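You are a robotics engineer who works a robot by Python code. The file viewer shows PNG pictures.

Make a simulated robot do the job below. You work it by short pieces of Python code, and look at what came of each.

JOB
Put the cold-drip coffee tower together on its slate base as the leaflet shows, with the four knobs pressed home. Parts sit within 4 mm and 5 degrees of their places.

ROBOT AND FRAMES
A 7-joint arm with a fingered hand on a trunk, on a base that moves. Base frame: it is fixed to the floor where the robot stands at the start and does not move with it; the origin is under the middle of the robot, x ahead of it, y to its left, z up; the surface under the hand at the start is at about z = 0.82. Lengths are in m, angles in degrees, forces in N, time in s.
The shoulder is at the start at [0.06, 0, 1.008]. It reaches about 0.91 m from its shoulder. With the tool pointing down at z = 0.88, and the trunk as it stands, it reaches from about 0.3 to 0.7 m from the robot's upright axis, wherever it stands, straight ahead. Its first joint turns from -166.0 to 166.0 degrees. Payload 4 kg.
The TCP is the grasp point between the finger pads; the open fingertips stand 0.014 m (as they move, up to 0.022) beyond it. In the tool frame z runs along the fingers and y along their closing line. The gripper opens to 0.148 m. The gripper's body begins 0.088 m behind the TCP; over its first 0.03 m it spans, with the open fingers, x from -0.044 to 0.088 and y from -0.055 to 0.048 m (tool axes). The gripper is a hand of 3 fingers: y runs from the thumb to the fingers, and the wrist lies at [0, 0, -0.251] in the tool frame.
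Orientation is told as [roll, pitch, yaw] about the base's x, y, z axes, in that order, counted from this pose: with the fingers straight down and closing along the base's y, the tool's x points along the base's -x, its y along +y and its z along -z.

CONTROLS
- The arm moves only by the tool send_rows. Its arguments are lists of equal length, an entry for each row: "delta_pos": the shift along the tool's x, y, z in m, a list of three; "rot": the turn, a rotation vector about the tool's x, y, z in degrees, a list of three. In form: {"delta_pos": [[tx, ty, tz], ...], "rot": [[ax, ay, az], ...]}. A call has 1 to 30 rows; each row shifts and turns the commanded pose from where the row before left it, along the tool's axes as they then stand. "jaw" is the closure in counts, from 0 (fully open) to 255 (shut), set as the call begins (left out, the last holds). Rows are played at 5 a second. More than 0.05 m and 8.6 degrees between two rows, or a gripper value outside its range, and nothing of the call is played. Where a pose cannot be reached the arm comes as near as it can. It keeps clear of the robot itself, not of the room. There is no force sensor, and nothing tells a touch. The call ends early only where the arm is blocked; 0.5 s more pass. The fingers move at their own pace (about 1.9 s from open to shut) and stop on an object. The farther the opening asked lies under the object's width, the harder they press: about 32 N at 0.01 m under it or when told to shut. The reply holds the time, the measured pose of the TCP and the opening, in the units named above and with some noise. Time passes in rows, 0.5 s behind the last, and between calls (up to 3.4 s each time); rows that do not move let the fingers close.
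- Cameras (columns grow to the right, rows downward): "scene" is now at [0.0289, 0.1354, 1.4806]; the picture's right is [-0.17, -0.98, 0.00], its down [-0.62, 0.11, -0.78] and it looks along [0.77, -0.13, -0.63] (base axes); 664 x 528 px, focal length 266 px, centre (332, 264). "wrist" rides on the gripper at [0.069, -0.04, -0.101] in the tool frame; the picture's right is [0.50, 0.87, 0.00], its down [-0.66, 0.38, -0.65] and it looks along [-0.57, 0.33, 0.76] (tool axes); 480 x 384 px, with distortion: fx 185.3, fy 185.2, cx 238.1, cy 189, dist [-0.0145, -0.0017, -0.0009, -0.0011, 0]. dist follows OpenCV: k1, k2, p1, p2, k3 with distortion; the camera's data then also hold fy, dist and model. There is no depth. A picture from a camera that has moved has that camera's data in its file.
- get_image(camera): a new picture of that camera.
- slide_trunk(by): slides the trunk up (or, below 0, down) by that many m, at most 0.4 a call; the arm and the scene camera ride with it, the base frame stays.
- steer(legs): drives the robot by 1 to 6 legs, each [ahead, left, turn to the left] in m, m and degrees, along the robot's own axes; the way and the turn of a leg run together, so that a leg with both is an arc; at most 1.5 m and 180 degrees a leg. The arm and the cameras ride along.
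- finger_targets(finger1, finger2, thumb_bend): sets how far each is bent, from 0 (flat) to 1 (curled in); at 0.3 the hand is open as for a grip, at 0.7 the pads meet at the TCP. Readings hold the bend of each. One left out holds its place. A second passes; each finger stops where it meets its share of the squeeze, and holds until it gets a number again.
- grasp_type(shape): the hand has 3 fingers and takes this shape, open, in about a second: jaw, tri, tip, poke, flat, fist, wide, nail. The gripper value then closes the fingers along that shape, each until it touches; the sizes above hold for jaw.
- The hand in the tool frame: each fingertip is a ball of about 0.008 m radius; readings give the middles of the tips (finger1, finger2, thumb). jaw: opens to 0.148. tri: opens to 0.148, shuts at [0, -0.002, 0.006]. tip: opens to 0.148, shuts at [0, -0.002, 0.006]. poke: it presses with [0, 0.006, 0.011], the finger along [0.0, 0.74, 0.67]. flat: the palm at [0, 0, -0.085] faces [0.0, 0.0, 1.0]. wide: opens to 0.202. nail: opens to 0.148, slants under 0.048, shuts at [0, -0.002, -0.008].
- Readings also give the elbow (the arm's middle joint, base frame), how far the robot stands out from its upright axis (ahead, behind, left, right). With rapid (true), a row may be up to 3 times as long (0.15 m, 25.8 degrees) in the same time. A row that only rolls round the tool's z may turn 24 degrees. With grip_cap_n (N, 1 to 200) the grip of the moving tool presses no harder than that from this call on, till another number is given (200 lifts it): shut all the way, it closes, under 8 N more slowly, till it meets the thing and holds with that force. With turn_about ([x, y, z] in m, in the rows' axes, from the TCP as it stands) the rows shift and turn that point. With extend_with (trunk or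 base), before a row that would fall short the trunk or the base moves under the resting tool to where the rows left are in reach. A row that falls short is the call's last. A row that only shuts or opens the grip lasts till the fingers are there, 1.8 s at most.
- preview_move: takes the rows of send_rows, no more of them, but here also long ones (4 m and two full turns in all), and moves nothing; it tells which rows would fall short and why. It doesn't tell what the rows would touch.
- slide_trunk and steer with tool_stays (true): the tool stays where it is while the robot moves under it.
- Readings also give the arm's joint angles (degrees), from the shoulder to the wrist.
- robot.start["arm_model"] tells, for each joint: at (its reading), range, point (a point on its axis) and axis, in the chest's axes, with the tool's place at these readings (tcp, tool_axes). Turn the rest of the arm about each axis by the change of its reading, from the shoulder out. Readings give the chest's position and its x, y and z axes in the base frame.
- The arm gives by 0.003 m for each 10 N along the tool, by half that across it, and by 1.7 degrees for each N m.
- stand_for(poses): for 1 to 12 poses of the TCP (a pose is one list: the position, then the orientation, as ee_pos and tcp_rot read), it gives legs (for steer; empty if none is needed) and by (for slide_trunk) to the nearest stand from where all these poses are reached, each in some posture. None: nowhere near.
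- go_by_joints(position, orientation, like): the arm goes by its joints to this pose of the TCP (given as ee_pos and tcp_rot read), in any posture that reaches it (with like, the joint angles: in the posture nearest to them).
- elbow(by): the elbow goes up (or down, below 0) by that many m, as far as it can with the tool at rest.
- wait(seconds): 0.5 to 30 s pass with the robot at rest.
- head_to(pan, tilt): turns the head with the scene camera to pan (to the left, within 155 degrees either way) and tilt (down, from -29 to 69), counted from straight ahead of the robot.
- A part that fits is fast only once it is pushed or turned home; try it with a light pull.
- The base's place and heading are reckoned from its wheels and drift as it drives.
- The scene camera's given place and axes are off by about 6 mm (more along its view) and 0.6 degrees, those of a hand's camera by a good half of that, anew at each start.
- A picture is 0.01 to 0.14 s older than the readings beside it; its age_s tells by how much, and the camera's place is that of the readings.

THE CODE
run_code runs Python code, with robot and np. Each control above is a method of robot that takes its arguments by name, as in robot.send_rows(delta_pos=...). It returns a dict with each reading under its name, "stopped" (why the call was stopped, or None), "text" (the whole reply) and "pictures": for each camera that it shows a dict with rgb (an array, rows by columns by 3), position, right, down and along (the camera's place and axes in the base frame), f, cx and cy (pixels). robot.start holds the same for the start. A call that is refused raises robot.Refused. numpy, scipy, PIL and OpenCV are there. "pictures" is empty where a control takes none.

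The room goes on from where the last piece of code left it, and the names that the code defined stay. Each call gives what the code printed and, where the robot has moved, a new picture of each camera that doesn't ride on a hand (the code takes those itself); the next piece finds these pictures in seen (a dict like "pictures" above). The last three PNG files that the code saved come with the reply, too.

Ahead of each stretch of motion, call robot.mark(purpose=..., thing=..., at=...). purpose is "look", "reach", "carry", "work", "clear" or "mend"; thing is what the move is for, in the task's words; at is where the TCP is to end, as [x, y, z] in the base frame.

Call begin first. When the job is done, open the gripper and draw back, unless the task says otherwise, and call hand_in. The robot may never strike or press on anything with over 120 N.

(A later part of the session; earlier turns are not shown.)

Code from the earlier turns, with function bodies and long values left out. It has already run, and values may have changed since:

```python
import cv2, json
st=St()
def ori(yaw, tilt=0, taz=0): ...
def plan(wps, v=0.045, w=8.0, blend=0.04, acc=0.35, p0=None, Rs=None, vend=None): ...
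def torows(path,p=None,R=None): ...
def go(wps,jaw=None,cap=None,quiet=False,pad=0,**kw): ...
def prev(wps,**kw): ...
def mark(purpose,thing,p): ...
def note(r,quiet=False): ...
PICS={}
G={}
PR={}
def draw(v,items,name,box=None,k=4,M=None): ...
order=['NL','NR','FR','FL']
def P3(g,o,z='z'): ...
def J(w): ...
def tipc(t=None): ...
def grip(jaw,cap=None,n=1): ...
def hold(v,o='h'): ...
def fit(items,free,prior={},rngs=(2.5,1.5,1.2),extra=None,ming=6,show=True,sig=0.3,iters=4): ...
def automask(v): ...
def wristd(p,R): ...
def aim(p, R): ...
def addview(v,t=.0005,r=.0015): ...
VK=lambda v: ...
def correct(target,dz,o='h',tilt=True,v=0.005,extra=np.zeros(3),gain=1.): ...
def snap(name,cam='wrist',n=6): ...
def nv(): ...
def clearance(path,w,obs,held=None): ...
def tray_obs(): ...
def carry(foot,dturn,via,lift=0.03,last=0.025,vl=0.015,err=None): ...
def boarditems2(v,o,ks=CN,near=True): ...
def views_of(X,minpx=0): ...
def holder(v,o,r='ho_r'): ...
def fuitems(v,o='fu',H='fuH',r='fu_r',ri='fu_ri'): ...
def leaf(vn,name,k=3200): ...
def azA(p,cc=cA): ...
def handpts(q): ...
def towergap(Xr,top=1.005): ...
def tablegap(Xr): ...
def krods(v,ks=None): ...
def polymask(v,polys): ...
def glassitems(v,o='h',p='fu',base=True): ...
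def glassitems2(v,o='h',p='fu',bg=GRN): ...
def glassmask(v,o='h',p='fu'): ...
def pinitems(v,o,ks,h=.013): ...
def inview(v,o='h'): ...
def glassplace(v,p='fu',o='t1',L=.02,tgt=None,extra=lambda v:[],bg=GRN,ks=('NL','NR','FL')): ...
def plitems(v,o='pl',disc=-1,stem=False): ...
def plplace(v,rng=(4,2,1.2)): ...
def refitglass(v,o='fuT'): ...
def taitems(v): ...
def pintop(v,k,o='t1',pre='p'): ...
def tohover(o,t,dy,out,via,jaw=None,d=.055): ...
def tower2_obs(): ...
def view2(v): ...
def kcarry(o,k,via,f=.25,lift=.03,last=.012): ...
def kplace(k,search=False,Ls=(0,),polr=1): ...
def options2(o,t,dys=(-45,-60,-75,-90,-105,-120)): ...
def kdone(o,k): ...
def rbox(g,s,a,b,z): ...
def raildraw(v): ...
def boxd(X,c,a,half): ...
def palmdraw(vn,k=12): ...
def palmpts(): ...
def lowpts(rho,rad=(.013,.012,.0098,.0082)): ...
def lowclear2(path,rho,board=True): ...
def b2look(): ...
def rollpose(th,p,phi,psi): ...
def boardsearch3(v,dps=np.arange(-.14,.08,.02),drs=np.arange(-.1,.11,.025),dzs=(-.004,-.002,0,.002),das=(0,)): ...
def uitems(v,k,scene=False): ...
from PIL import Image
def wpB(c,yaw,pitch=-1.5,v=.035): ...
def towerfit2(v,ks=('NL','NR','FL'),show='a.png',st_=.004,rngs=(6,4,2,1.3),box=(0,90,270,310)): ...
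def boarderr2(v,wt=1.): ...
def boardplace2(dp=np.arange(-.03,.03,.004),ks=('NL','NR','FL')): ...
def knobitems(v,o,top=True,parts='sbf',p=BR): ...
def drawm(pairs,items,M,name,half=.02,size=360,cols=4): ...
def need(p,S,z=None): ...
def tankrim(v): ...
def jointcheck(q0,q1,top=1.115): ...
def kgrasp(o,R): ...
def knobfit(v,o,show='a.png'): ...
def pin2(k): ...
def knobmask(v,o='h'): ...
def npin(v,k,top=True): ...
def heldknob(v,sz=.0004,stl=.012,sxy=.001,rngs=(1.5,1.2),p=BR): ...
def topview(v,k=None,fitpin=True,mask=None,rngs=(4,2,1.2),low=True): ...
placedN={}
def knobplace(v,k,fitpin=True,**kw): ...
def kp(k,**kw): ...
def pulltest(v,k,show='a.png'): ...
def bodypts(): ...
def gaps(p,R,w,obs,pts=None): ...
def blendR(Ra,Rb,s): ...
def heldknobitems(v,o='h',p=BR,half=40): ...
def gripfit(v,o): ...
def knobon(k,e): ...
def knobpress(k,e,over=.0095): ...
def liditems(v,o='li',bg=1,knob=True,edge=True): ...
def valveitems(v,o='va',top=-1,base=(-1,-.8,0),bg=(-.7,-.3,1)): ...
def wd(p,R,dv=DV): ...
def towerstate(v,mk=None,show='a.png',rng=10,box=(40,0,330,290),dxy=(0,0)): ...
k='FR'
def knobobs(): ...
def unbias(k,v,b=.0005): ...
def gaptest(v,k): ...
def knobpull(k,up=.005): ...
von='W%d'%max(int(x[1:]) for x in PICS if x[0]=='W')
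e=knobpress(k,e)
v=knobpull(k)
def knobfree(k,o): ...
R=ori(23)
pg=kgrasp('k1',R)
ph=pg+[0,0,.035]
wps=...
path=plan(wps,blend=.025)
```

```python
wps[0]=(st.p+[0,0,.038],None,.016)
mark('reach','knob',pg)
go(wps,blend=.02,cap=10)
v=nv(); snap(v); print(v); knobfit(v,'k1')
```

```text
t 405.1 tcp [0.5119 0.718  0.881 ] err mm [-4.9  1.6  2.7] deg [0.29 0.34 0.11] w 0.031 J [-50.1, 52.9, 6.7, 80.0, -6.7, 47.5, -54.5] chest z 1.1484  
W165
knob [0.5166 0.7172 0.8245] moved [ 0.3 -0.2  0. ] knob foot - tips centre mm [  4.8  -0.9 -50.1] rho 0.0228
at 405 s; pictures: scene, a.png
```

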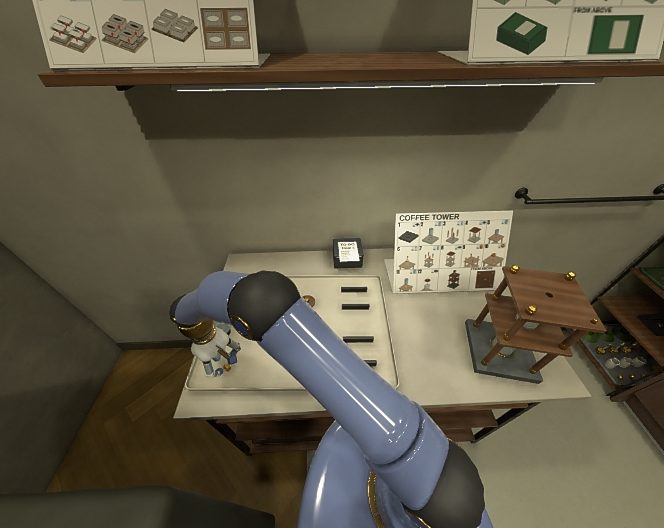

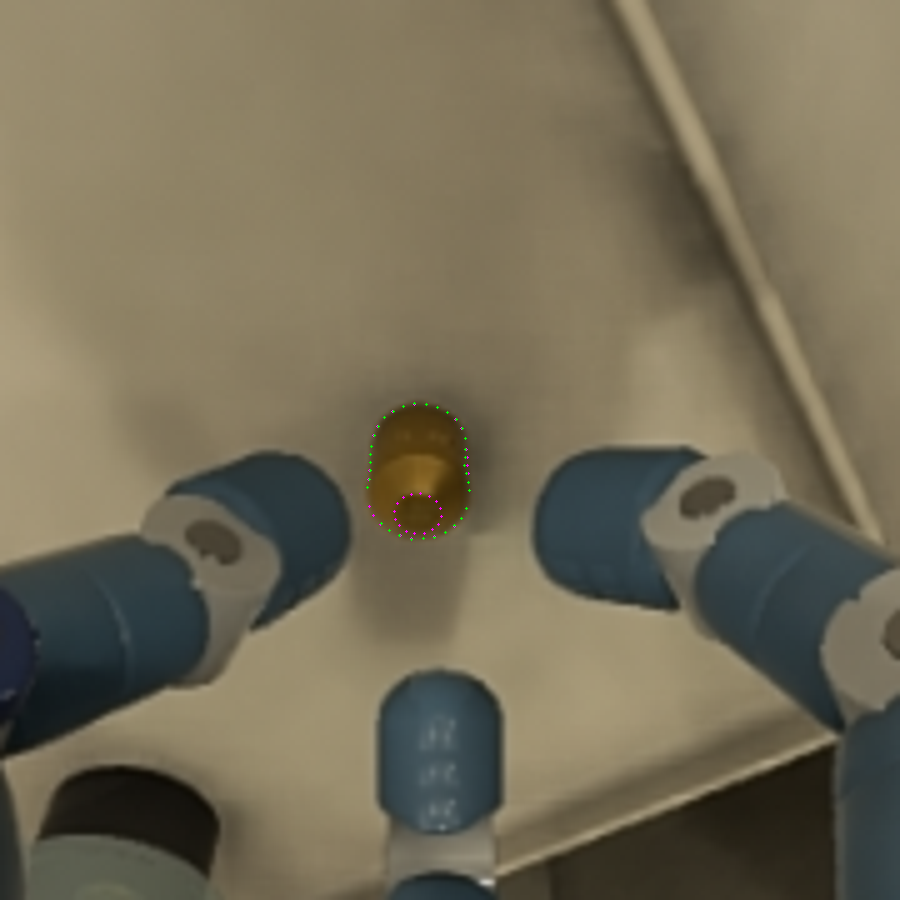

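```python
pg=kgrasp('k1',R)+R@np.array([0,.0008,0]); p,Rr=aim(pg,R); p[:2]+=.15*(st.p-p)[:2]
go([(p+[0,0,.018],Rr,.012),(p,Rr,.01)],acc=.5,blend=.004)
v=nv(); snap(v); print(v); knobfit(v,'k1'); c_,rho=tipc(); e=P3(G,'k1')-(st.mp+st.mR@c_)
if np.linalg.norm(e[:2])<.002 and -.0142<e[2]<-.0112:
    grip(255,cap=10,n=2)
    v=nv(); snap(v); print(v); g0=gripfit(v,'k1'); G.update(g0); hold(v); st.hp0,st.ha0=st.hp.copy(),st.ha.copy()
```

```text
t 406.6 tcp [0.5156 0.7168 0.8416] err mm [-5.2  0.9  0.9] deg [0.53 0.45 0.22] w 0.031 J [-50.7, 57.3, 5.1, 78.9, -5.7, 43.9, -55.5] chest z 1.1485  
W166
knob [0.516  0.7164 0.8245] moved [-0.6 -0.8  0. ] knob foot - tips centre mm [  1.6  -0.4 -11.3] rho 0.0228
t 408.0 tcp [0.5156 0.7168 0.8418] err mm [-5.2  0.9  1.1] deg [0.53 0.45 0.22] w 0.0139 J [-50.7, 57.3, 5.1, 79.0, -5.7, 43.9, -55.5] chest z 1.1485  
  tips [[0.0124, 0.0074, 0.0054], [-0.0121, 0.0087, 0.0051], [0.0007, -0.0144, 0.0059]] centre [-0.0003  0.0002  0.0055] rho 0.0146 [0.67, 0.66, 0.66]
W167
h_x=0.5150(0.1) h_y=0.7160(0.1) | n 51 med 0.20 rms 0.32
h_x=0.5146(0.2) h_y=0.7164(0.2) h_z=0.8241(0.3) h_tx=0.0273(7.9) h_ty=-0.0050(6.9) | n 52 med 0.14 rms 0.28
in hand: foot [-0.0004 -0.0007  0.0177] axis [ 0.0021  0.0062 -1.    ]
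at 408 s; pictures: scene, a.png
```

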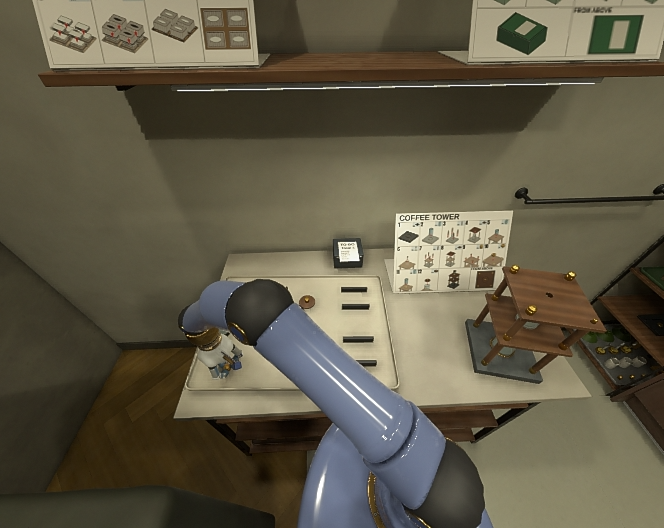

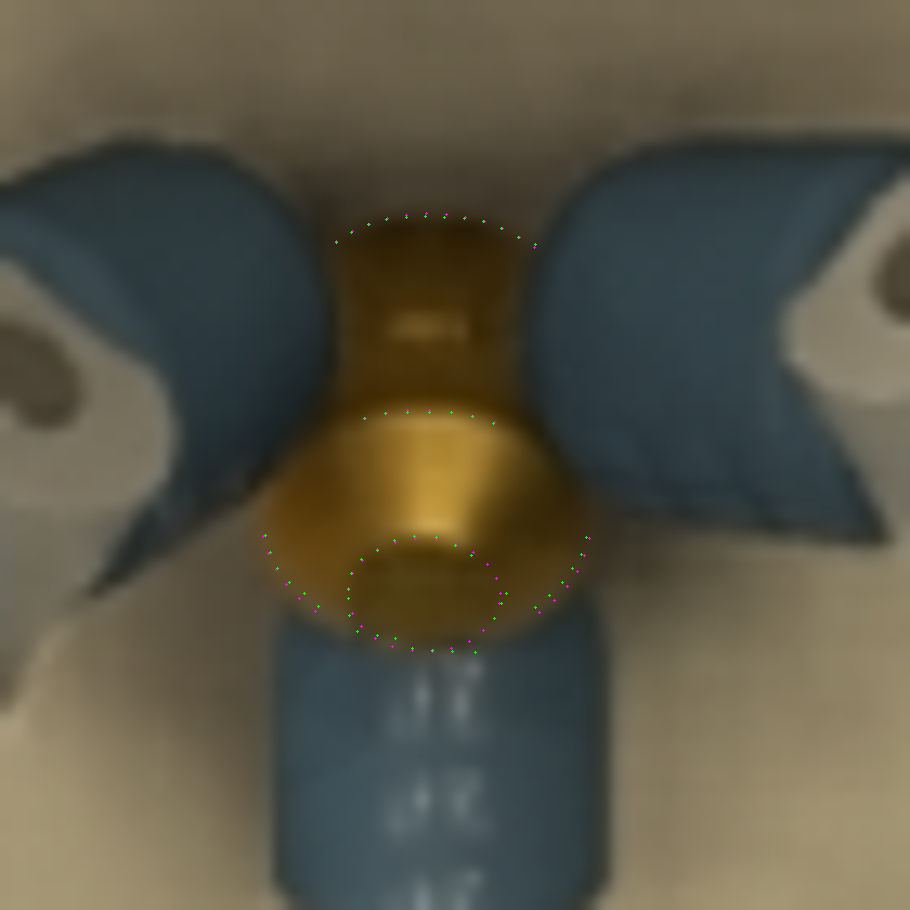

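```python
k='NR'; foot=pin2(k)+[0,0,.029]
wps=carry(foot,-113,[([.505,.55,.95],.15),([.47,.14,1.15],.65),([.455,-.07,1.168],.92)],lift=.025,last=.015,err=np.array([-.002,0,-.002]))
path=plan(wps,blend=.03)
print(len(path),[round(towergap(np.c_[[p+R_@st.hp],[.009]],1.128)*1e3) for p,R_ in path]); cl=clearance(path,.018,knobobs()+tray_obs(),held=(.022,.009)); print(cl)
r_=prev(wps,blend=.03)
assert 'every row is in reach' in r_['text'] and min(cl.values())>12
mark('carry','knob',pin2(k)+[0,0,.018])
go(wps,blend=.03)
e=kp(k,stl=.05,sxy=.0015,rngs=(2.5,1.5,1.2)); print(st.r['fingertips'])
```

```text
max wrist dist 0.585
27 [734, 733, 719, 683, 645, 607, 569, 530, 490, 451, 411, 371, 332, 292, 252, 212, 173, 133, 91, 52, 28, 29, 26, 20, 12, 4, 0]
{'nNR': 22}
27 rows: every row is in reach
fingertips at the last pose, as now bent (base frame): [[0.368, -0.333, 1.147], [0.36, -0.356, 1.145], [0.343, -0.337, 1.146]]
t 414.1 tcp [ 0.4556 -0.1832  1.1513] err mm [ 0.8 -1.7 -3.2] deg [ 0.28 -0.04  0.25] w 0.0131 J [32.8, 36.6, -47.1, 70.2, 26.5, 84.0, -77.0] chest z 1.1491  
h_x=0.4552(0.2) h_y=-0.1842(0.2) h_z=1.1336(0.3) h_tx=-0.0964(9.9) h_ty=-0.0091(6.6) | n 43 med 0.10 rms 0.26
in hand: foot [-0.0005 -0.0003  0.0182] axis [-0.0016 -0.0897 -0.996 ]
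W168_tx=-0.0010(0.1) W168_ty=0.0009(0.2) W168_tz=-0.0002(0.2) | n 101 med 0.13 rms 0.28
pin - hole mm [ 0.  -0.8  0. ]
pin foot - knob foot mm [ -1.9   0.6 -27.7] tilt deg [-5.46 -0.62] moved 0.6
[[0.0121, 0.0055, 0.0054], [-0.0118, 0.0064, 0.0063], [0.0007, -0.0144, 0.0059]]
at 414 s; pictures: scene, a.png, b.png
```

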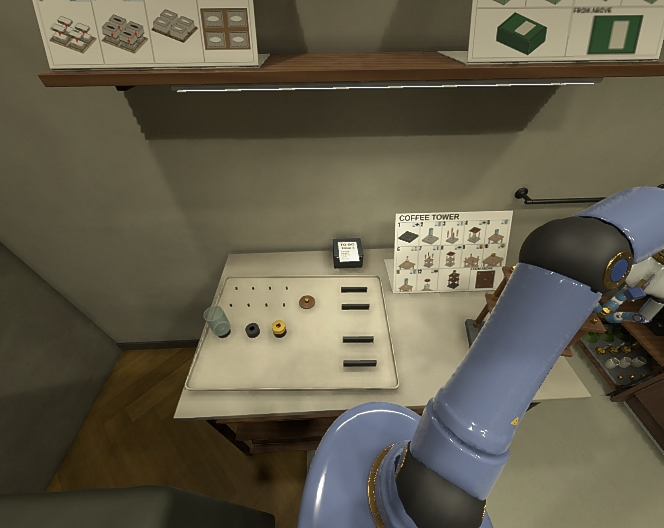

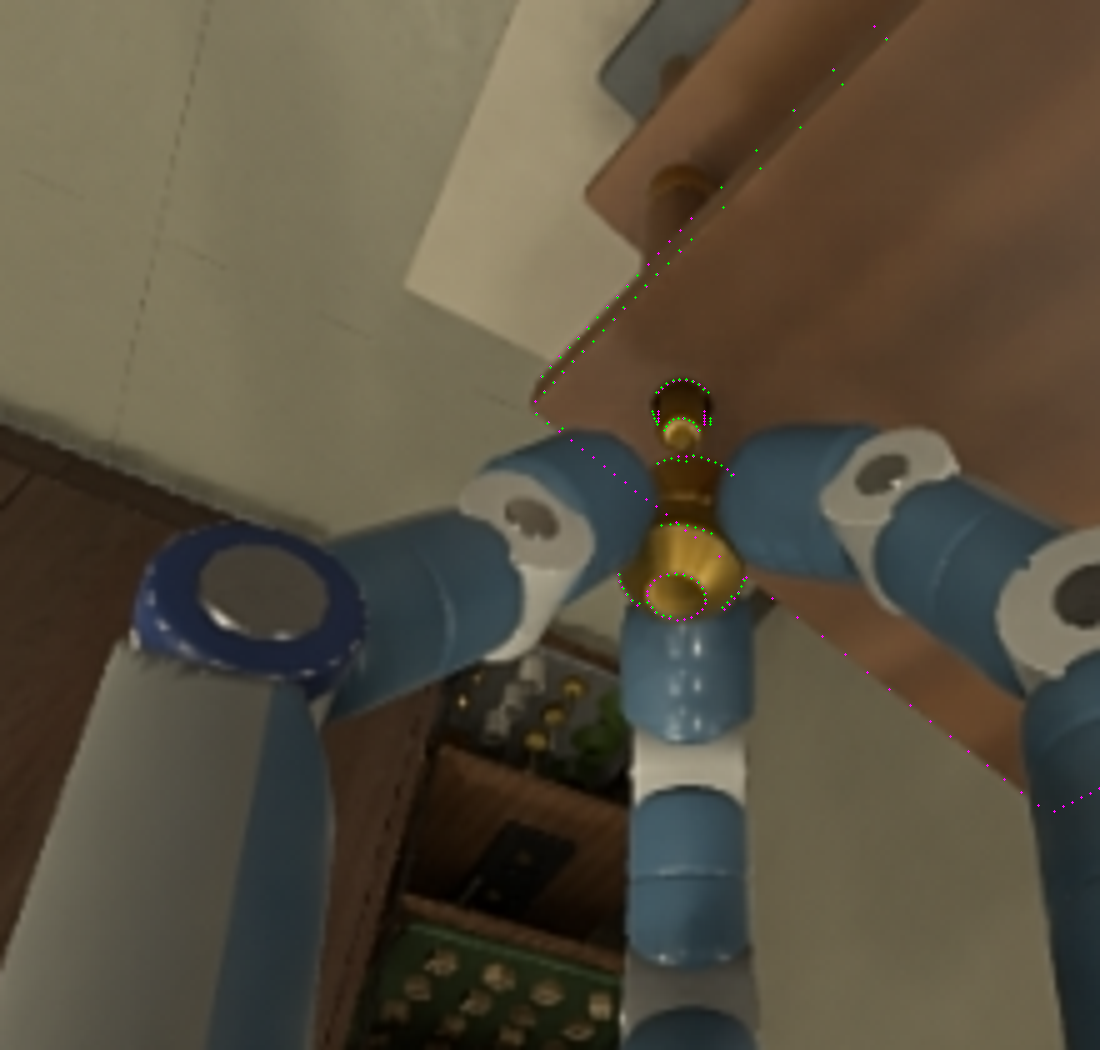

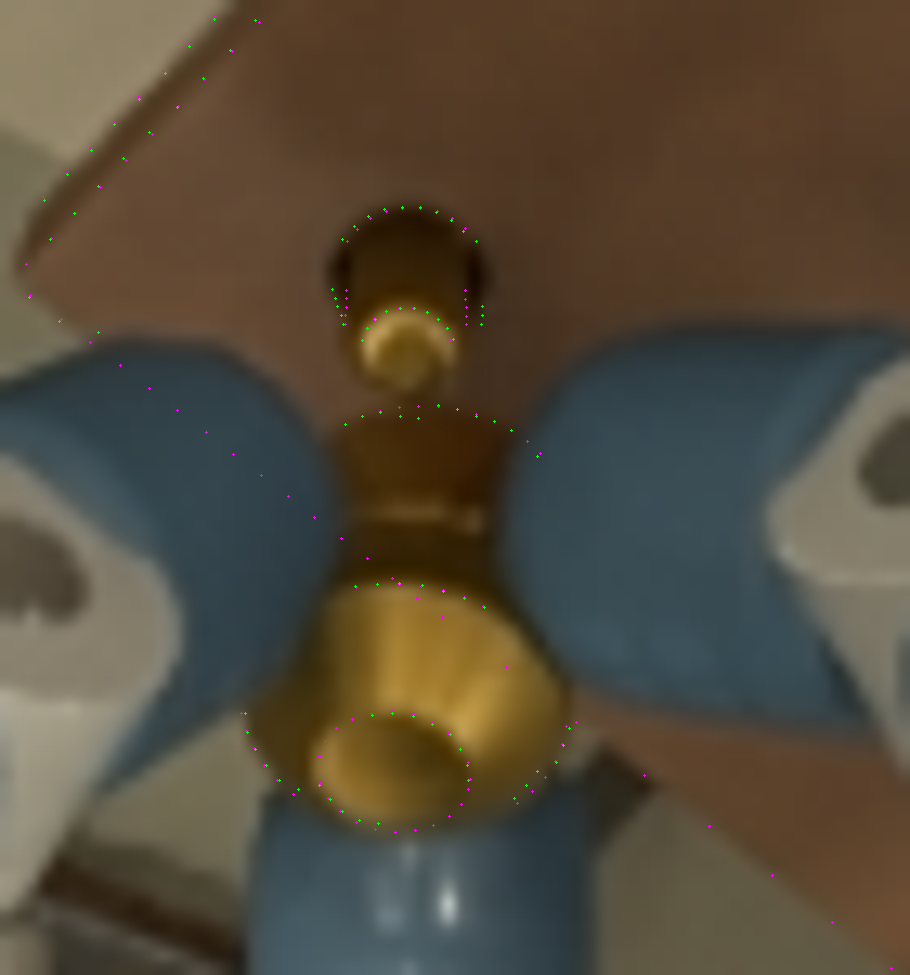

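```python
unbias(k,'W168'); st.hp0,st.ha0=st.hp.copy(),st.ha.copy()
correct(P3(G,'nNR'),.0155,v=.006,gain=.9)
e=kp(k,fitpin=False,stl=.03,p=None,rngs=(2,1.5,1.2)); print(st.r['fingertips'])
```

```text
shift mm [ -1.9   1.  -15.5] turn deg 5.48
t 415.1 tcp [ 0.4555 -0.1813  1.1349] err mm [ 0.9 -0.9 -4. ] deg [0.38 0.22 0.23] w 0.013 J [30.2, 39.1, -48.0, 69.9, 23.0, 83.9, -74.8] chest z 1.1491  
h_x=0.4531(0.2) h_y=-0.1824(0.2) h_z=1.1168(0.3) h_tx=0.0023(9.1) h_ty=-0.0008(8.1) | n 47 med 0.16 rms 0.30
in hand: foot [-0.0006 -0.0003  0.0187] axis [-0.0027 -0.0914 -0.9958]
W169_tx=-0.0004(0.0) W169_ty=0.0012(0.1) W169_tz=0.0002(0.2) | n 79 med 0.09 rms 0.35
pin foot - knob foot mm [ -0.7  -1.1 -11.2] tilt deg [-0.02 -0.15] moved 0.5
[[0.0121, 0.0055, 0.0054], [-0.0118, 0.0064, 0.0063], [0.0007, -0.0144, 0.0059]]
at 415 s; pictures: scene, a.png, b.png
```

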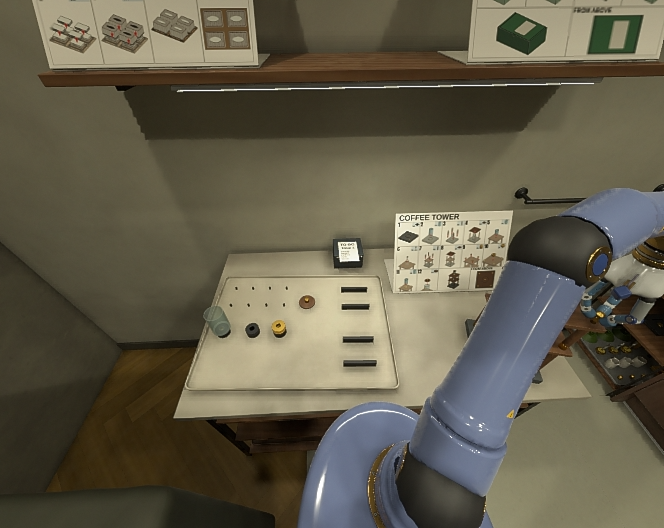

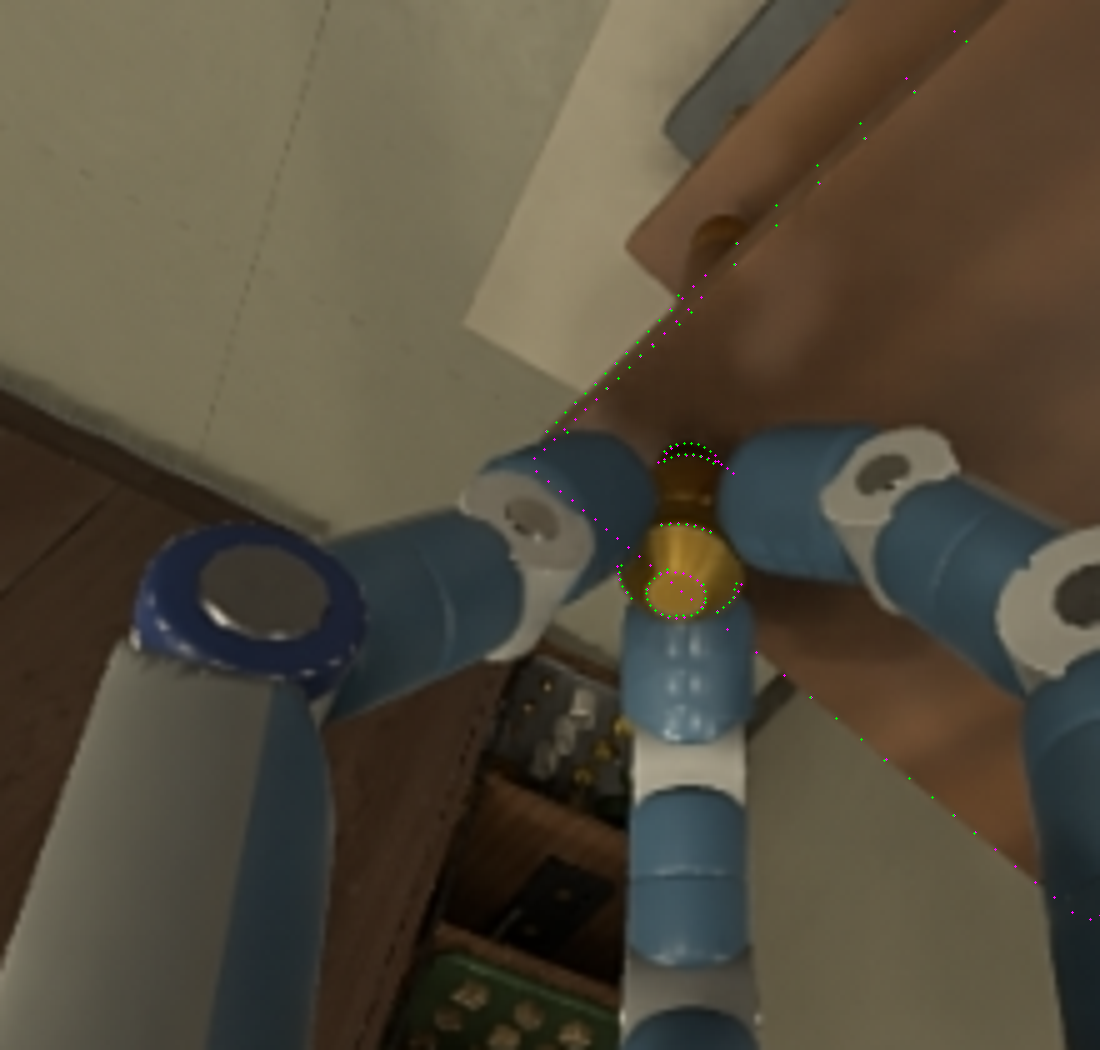

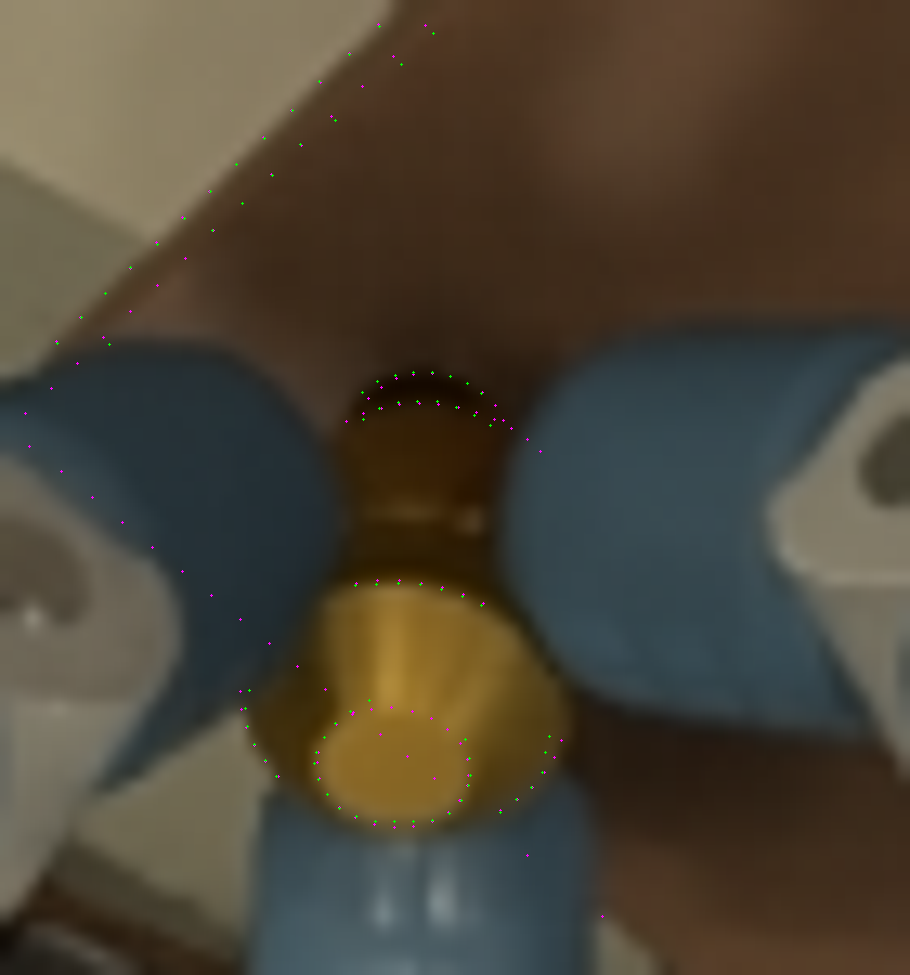

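```python
d=np.r_[e[:2]*.8,0]; p=st.p.copy()
go([(p+d+[0,0,-.0012],None,.002),(p+d+[0,0,e[2]+.0028],None,.0025)],acc=1,blend=.0003)
e=kp(k,fitpin=False,p=None,stl=.02,sz=.001); von='W%d'%max(int(x[1:]) for x in PICS if x[0]=='W'); gaptest(von,k)
assert e[2]>-.0045 and st.moved<.0015
e=knobpress(k,e)
v=knobpull(k)
```

```text
t 416.3 tcp [ 0.4558 -0.1831  1.1273] err mm [ 1.8 -1.9 -3.2] deg [0.48 0.22 0.23] w 0.013 J [30.4, 39.4, -47.7, 70.9, 23.1, 82.6, -75.0] chest z 1.1491  
h_x=0.4533(0.2) h_y=-0.1841(0.3) h_z=1.1083(0.4) h_tx=0.0069(9.0) h_ty=0.0027(7.7) | n 47 med 0.16 rms 0.31
in hand: foot [-0.0009 -0.0002  0.0192] axis [ 0.0021 -0.0863 -0.9963]
W170_tx=0.0002(0.1) W170_ty=0.0002(0.2) W170_tz=-0.0014(0.3) | n 43 med 0.10 rms 0.41
pin foot - knob foot mm [-1.5  1.7 -1.1] tilt deg [0.3  0.19] moved 1.0
h_x=0.4533(0.2) h_y=-0.1840(0.3) h_z=1.1085(0.4) h_tx=0.0050(7.6) h_ty=0.0024(6.8) | n 47 med 0.17 rms 0.31
in hand: foot [-0.0008 -0.0002  0.019 ] axis [ 0.0017 -0.0882 -0.9961]
W170_tx=-0.0003(0.1) W170_ty=-0.0008(0.2) W170_tz=-0.0013(0.3) W170_rx=-0.0003(4.2) W170_ry=-0.0085(2.1) W170_rz=0.0196(1.7) | n 56 med 0.29 rms 0.52
knob above the board it sits on 1.4 mm; above the rest height 2.7 mm
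t 417.5 tcp [ 0.4529 -0.181   1.122 ] err mm [-0.7  0.2  2.1] deg [0.28 0.22 0.23] w 0.014 J [30.2, 39.5, -47.6, 71.8, 23.1, 81.6, -75.1] chest z 1.1481  
give mm 5.2
h_x=0.4510(0.4) h_y=-0.1829(0.6) h_z=1.1045(0.8) h_tx=0.0043(17.3) h_ty=0.0029(14.2) | n 10 med 0.18 rms 0.44
in hand: foot [-0.001  -0.0002  0.0177] axis [ 0.0002 -0.089  -0.996 ]
W171_tx=-0.0004(0.1) W171_ty=0.0007(0.1) W171_tz=0.0001(0.2) | n 62 med 0.07 rms 0.24
pin foot - knob foot mm [ 1.3 -0.   1.2] tilt deg [0.05 0.12] moved 0.7
t 418.9 tcp [ 0.4542 -0.1815  1.1309] err mm [ 0.2 -0.3 -3.5] deg [0.38 0.22 0.23] w 0.0122 J [30.4, 39.0, -47.5, 70.7, 22.7, 83.0, -74.8] chest z 1.1482  
h_x=0.4519(0.2) h_y=-0.1820(0.2) h_z=1.1124(0.4) h_tx=0.0020(6.7) h_ty=0.0163(6.1) | n 51 med 0.09 rms 0.26
in hand: foot [-0.0005  0.0002  0.019 ] axis [ 0.015  -0.0905 -0.9958]
W172_tx=-0.0006(0.1) W172_ty=-0.0011(0.2) W172_tz=-0.0065(0.2) W172_rx=0.0243(3.4) W172_ry=-0.0276(1.8) W172_rz=0.0014(1.2) | n 66 med 0.07 rms 0.24
knob above the board it sits on 0.1 mm; above the rest height 6.6 mm
at 419 s; pictures: scene, b.png, a.png
```

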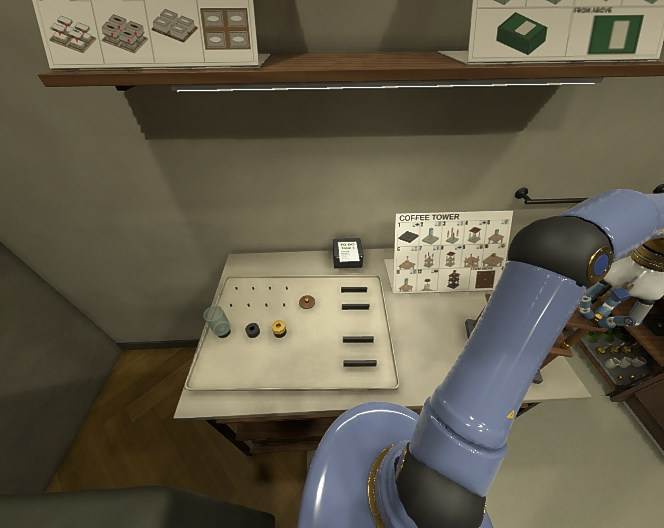

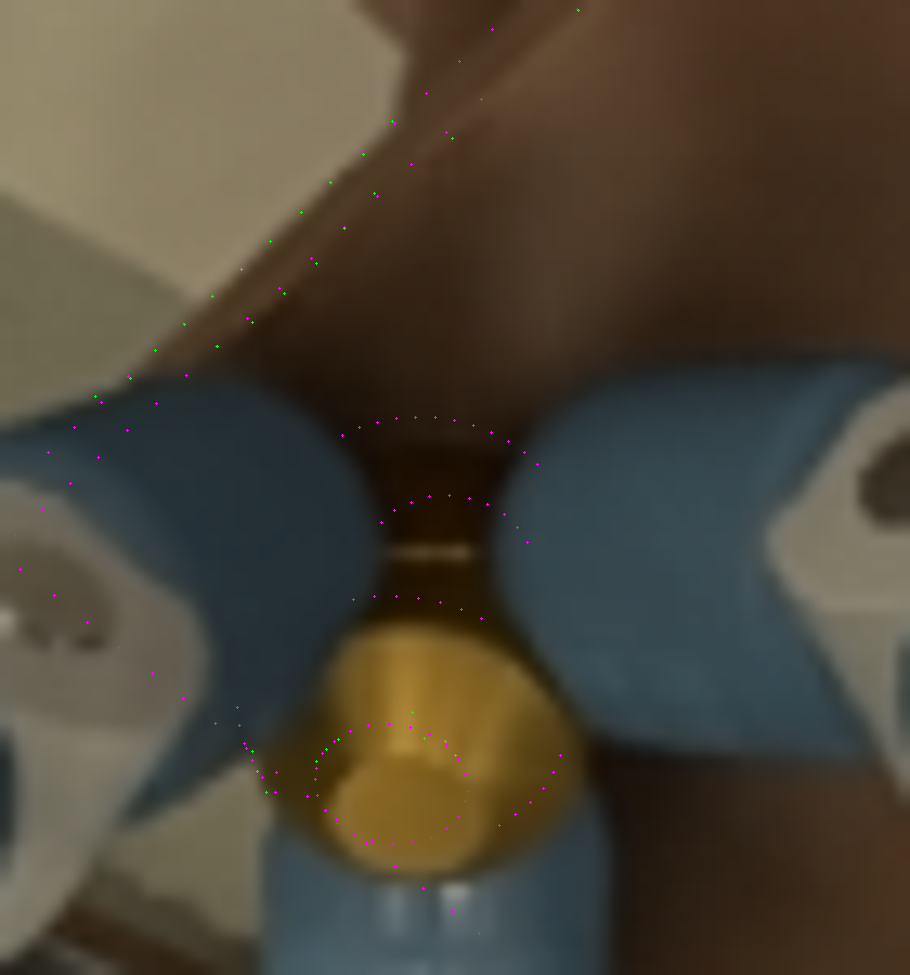

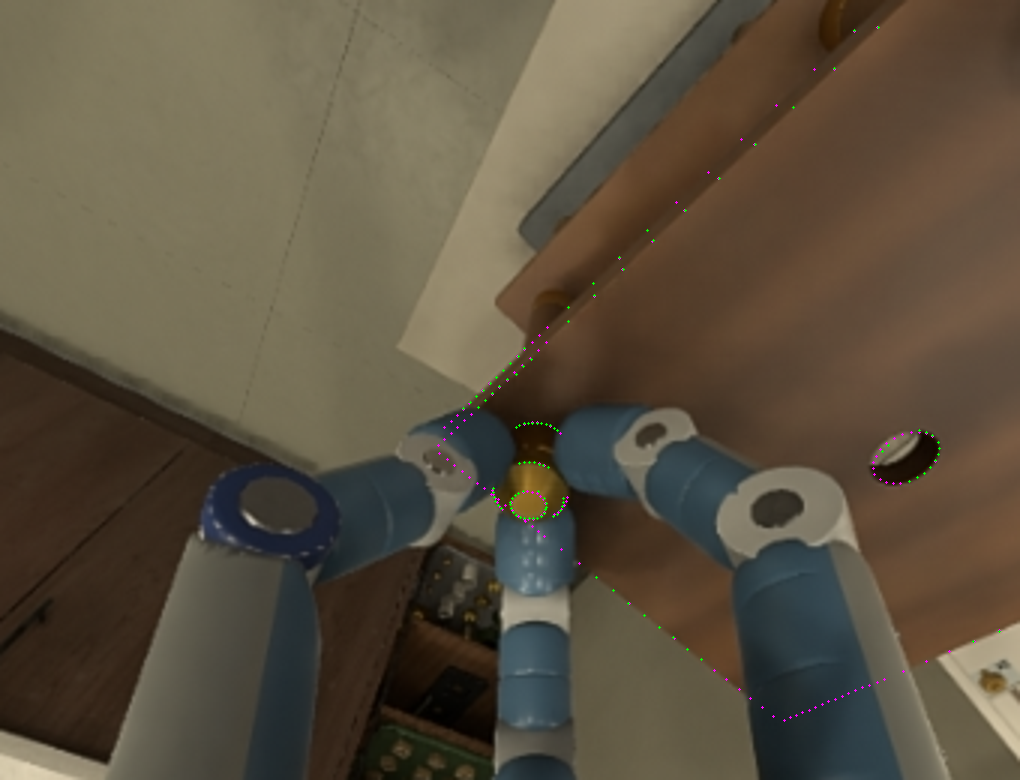

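```python
go([(st.p+[0,0,-.0075],None,.002)],acc=1)
v=nv(); snap(v); gaptest(v,k); print(st.r['fingertips'])
```

```text
t 420.0 tcp [ 0.4547 -0.182   1.1245] err mm [ 0.7 -0.8 -2.4] deg [0.38 0.22 0.23] w 0.0132 J [30.4, 39.5, -47.2, 71.1, 22.9, 82.2, -74.7] chest z 1.1483  
h_x=0.4530(0.1) h_y=-0.1826(0.2) h_z=1.1062(0.4) h_tx=0.0078(6.6) h_ty=0.0064(6.0) | n 51 med 0.11 rms 0.21
in hand: foot [-0.0006 -0.0001  0.0185] axis [ 0.0044 -0.0853 -0.9963]
W173_tx=-0.0011(0.1) W173_ty=-0.0001(0.2) W173_tz=-0.0006(0.2) W173_rx=0.0041(3.6) W173_ry=-0.0035(1.8) W173_rz=-0.0021(1.2) | n 63 med 0.07 rms 0.22
knob above the board it sits on -0.2 mm; above the rest height 0.4 mm
[[0.0133, 0.0067, 0.0062], [-0.0117, 0.0069, 0.0058], [-0.0001, -0.0152, 0.0059]]
at 420 s; pictures: scene, a.png
```

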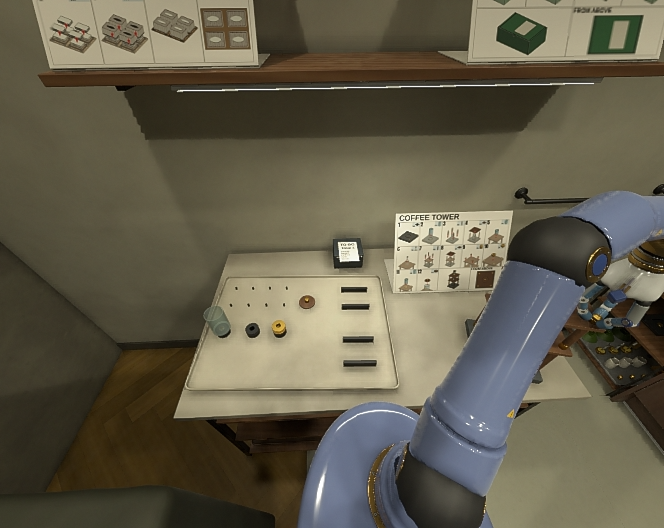

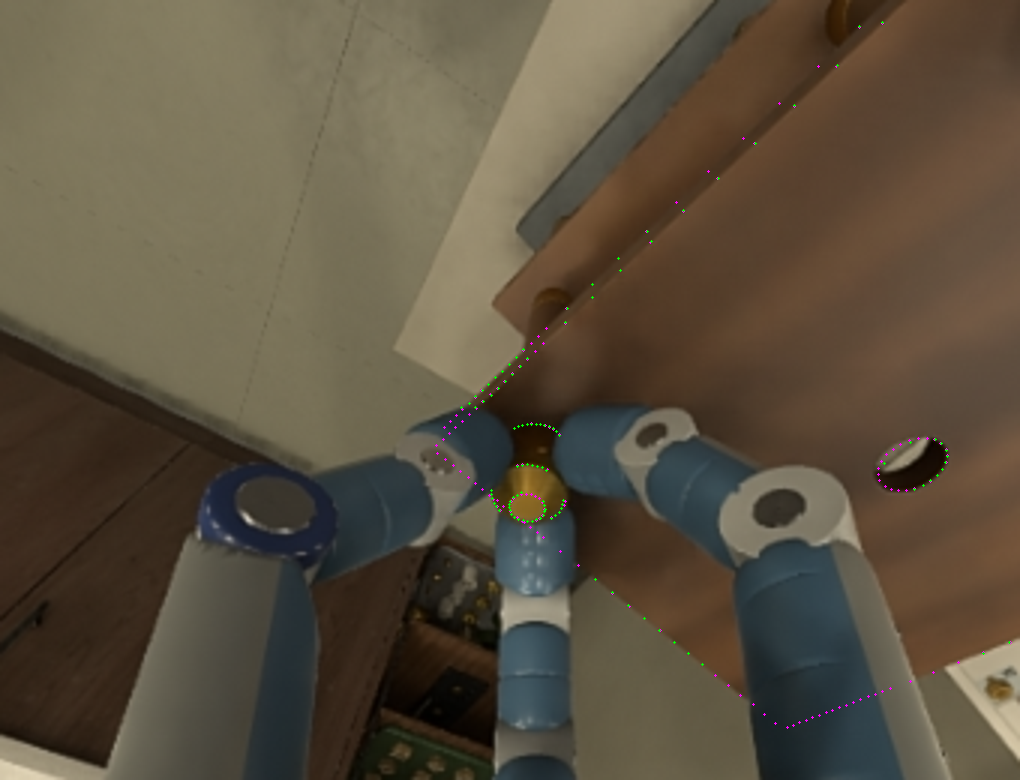

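```python
def openrise(wd,rise=(0,.001,.003,.005)):
    p=st.p.copy(); path=[(p+[0,0,z],st.R) for z in rise]; dp,dr=torows(path)
    r=robot.send_rows(delta_pos=dp,rot=dr,jaw=J(wd)); st.p=path[-1][0].copy(); note(r); print(r['fingertips'])
placedN['NR']='k1'; mark('clear','knob',st.p+[0,0,.04]); openrise(.032)
v=nv(); snap(v); addview(v); G.update({v+'_tx':-.0004,v+'_ty':.0008,v+'_tz':0.}); towerstate(v,rng=4,box=(60,0,400,280))
def rect(v,quad,size=(700,600)):
    Hm=cv2.getPerspectiveTransform(np.float32(quad),np.float32([[0,0],[size[0],0],size,[0,size[1]]])); return cv2.warpPerspective(PICS[v]['rgb'],Hm,size,flags=cv2.INTER_CUBIC)
q=lambda *a:[(x/3-.33,y/3-.33) for x,y in a]
a1=rect('W152',q((1312,192),(1145,302),(1058,192),(1207,66))); a2=rect('W152',q((1145,302),(1003,388),(937,290),(1058,192)))
a3=np.array(Image.fromarray(PICS['W164']['rgb']).crop((300,120,400,200)).rotate(150,expand=True,resample=Image.BICUBIC).resize((700,600),Image.BICUBIC))
a4=np.array(Image.fromarray(PICS['W146']['rgb']).crop((240,170,320,250)).rotate(155,expand=True,resample=Image.BICUBIC).resize((700,600),Image.BICUBIC))
Image.fromarray(np.vstack([np.hstack([a1,a2]),np.hstack([a3,a4])])).save('b.png')
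```

```text
t 422.1 tcp [ 0.453  -0.1835  1.1295] err mm [-1.  -2.2 -2.4] deg [0.38 0.22 0.23] w 0.0321 J [30.6, 39.2, -47.3, 70.6, 22.7, 82.9, -74.7] chest z 1.1482  
[[0.0198, 0.012, 0.0059], [-0.0212, 0.0124, 0.0063], [-0.0003, -0.0235, 0.0055]]
top board shift mm [-0.2 -1.4  0. ] yaw -13.69 | lower board [-0.9 -0.9  0. ]
at 422 s; pictures: scene, a.png, b.png
```

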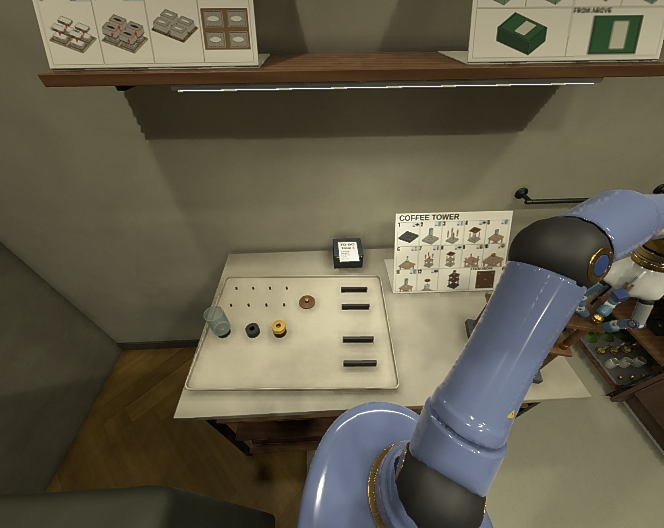

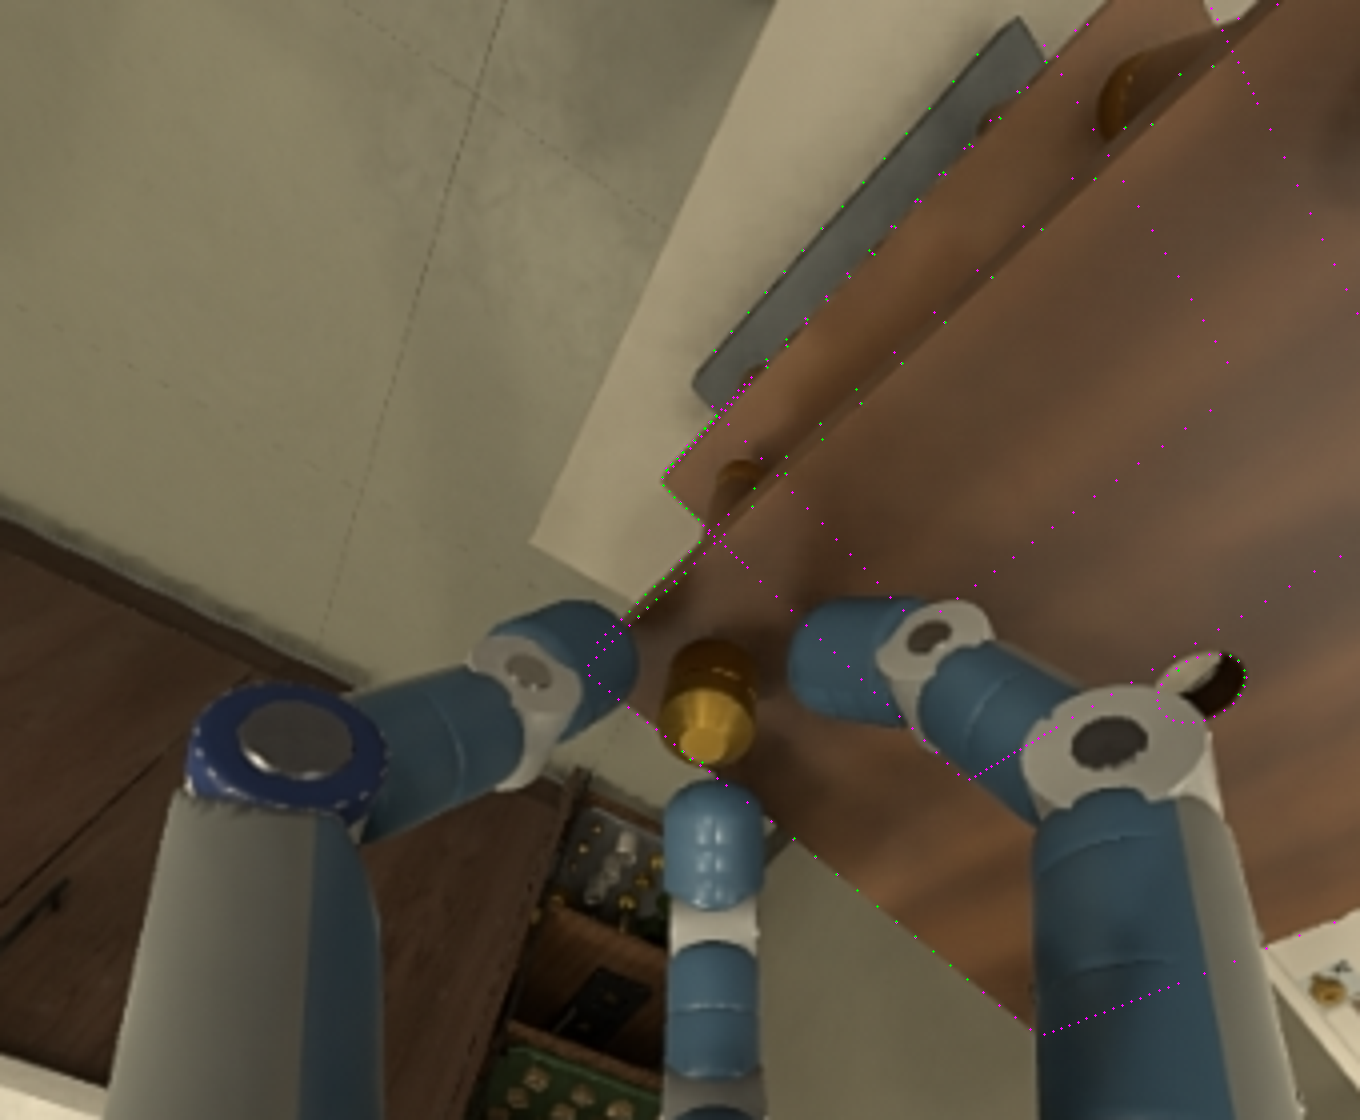

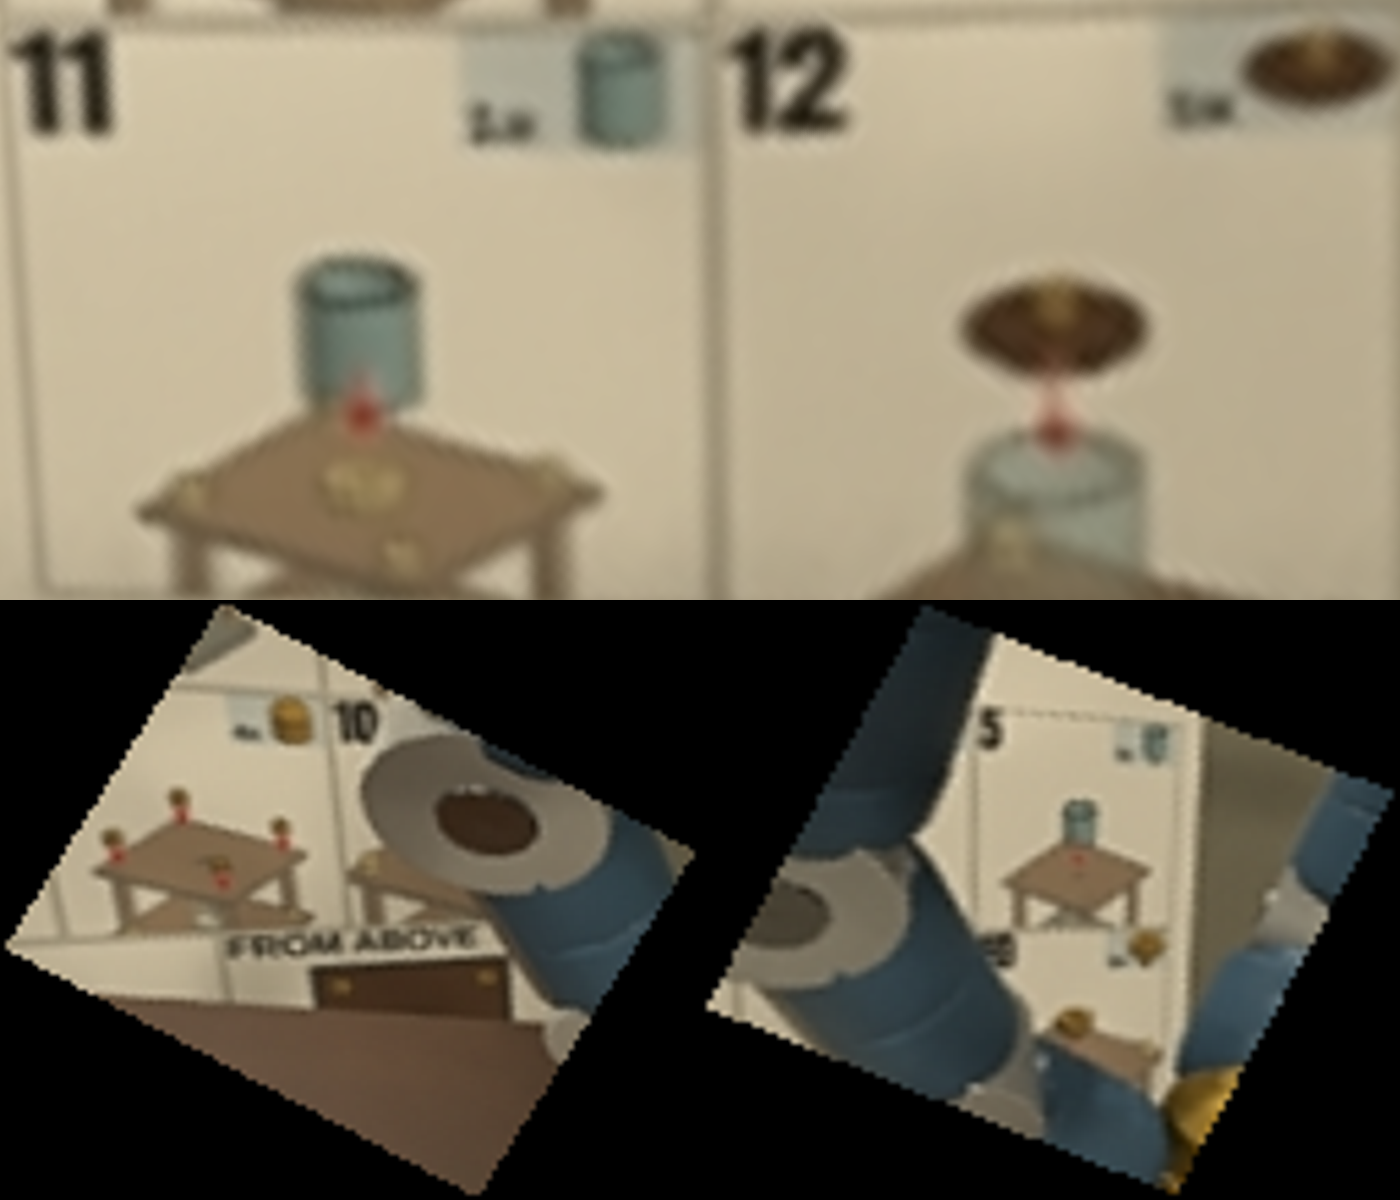

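```python
R=ori(4); VH=.0108
def vgrasp(R): return P3(G,'va')+[0,0,VH]-R@np.array([0,0,.006])
pg=vgrasp(R); ph=pg+[0,0,.032]
mark('clear','knob',st.p+[0,0,.035])
wps=[(st.p+[0,0,.036],None,.016),(np.array([.47,-.02,1.18]),blendR(st.R,R,.2)),(np.array([.52,.16,1.15]),blendR(st.R,R,.5)),(np.array([.625,.53,.96]),R),(ph,R,.02)]
path=plan(wps,blend=.02); print(len(path),max(wristd(p,R_) for p,R_ in path)); r_=prev(wps,blend=.02)
cl={n:round(min(gaps(p,R_,.062,knobobs()+tray_obs())[n] for p,R_ in path)*1e3) for n in('nNL','nFL','nFR','nNR','tank','valve','holder','lidknob')}; print(cl)
assert 'every row is in reach' in r_['text'] and min(cl.values())>3
mark('reach','valve',pg)
go(wps,blend=.02,cap=10,jaw=J(.062))
def valvefit(v,show='a.png'):
    automask(v); it=valveitems(v); X0=P3(G,'va').copy(); M=fit(it,['va_x','va_y'],{},rngs=(6,3,1.2),ming=4,show=False)
    c,rho=tipc(); P=PICS[v]; tc=P['tcp']+P['tR']@c
    print('valve',P3(G,'va'),'moved',np.round((P3(G,'va')-X0)*1e3,1),'base - tips centre mm',np.round((P3(G,'va')-tc)*1e3,1),'rho %.4f'%rho)
    if show: draw(v,it,show,(150,70,330,250),5,M)
v=nv(); snap(v); print(v); valvefit(v)
```

```text
26 0.5900616058066912
26 rows: every row is in reach
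fingertips at the last pose, as now bent (base frame): [[0.778, 0.314, 0.893], [0.817, 0.302, 0.893], [0.787, 0.274, 0.893]]
{'nNL': 27, 'nFL': 107, 'nFR': 82, 'nNR': 18, 'tank': 117, 'valve': 20, 'holder': 54, 'lidknob': 111}
t 427.8 tcp [0.6306 0.5707 0.8984] err mm [-3.7  1.1  1. ] deg [0.28 0.32 0.21] w 0.0621 J [-39.7, 48.3, -8.1, 85.8, 8.8, 46.7, -65.9] chest z 1.1477  
W175
valve [0.6348 0.5687 0.8486] moved [ 0.5 -1.   0. ] base - tips centre mm [  5.   -1.9 -44.4] rho 0.0390
at 428 s; pictures: scene, a.png
```

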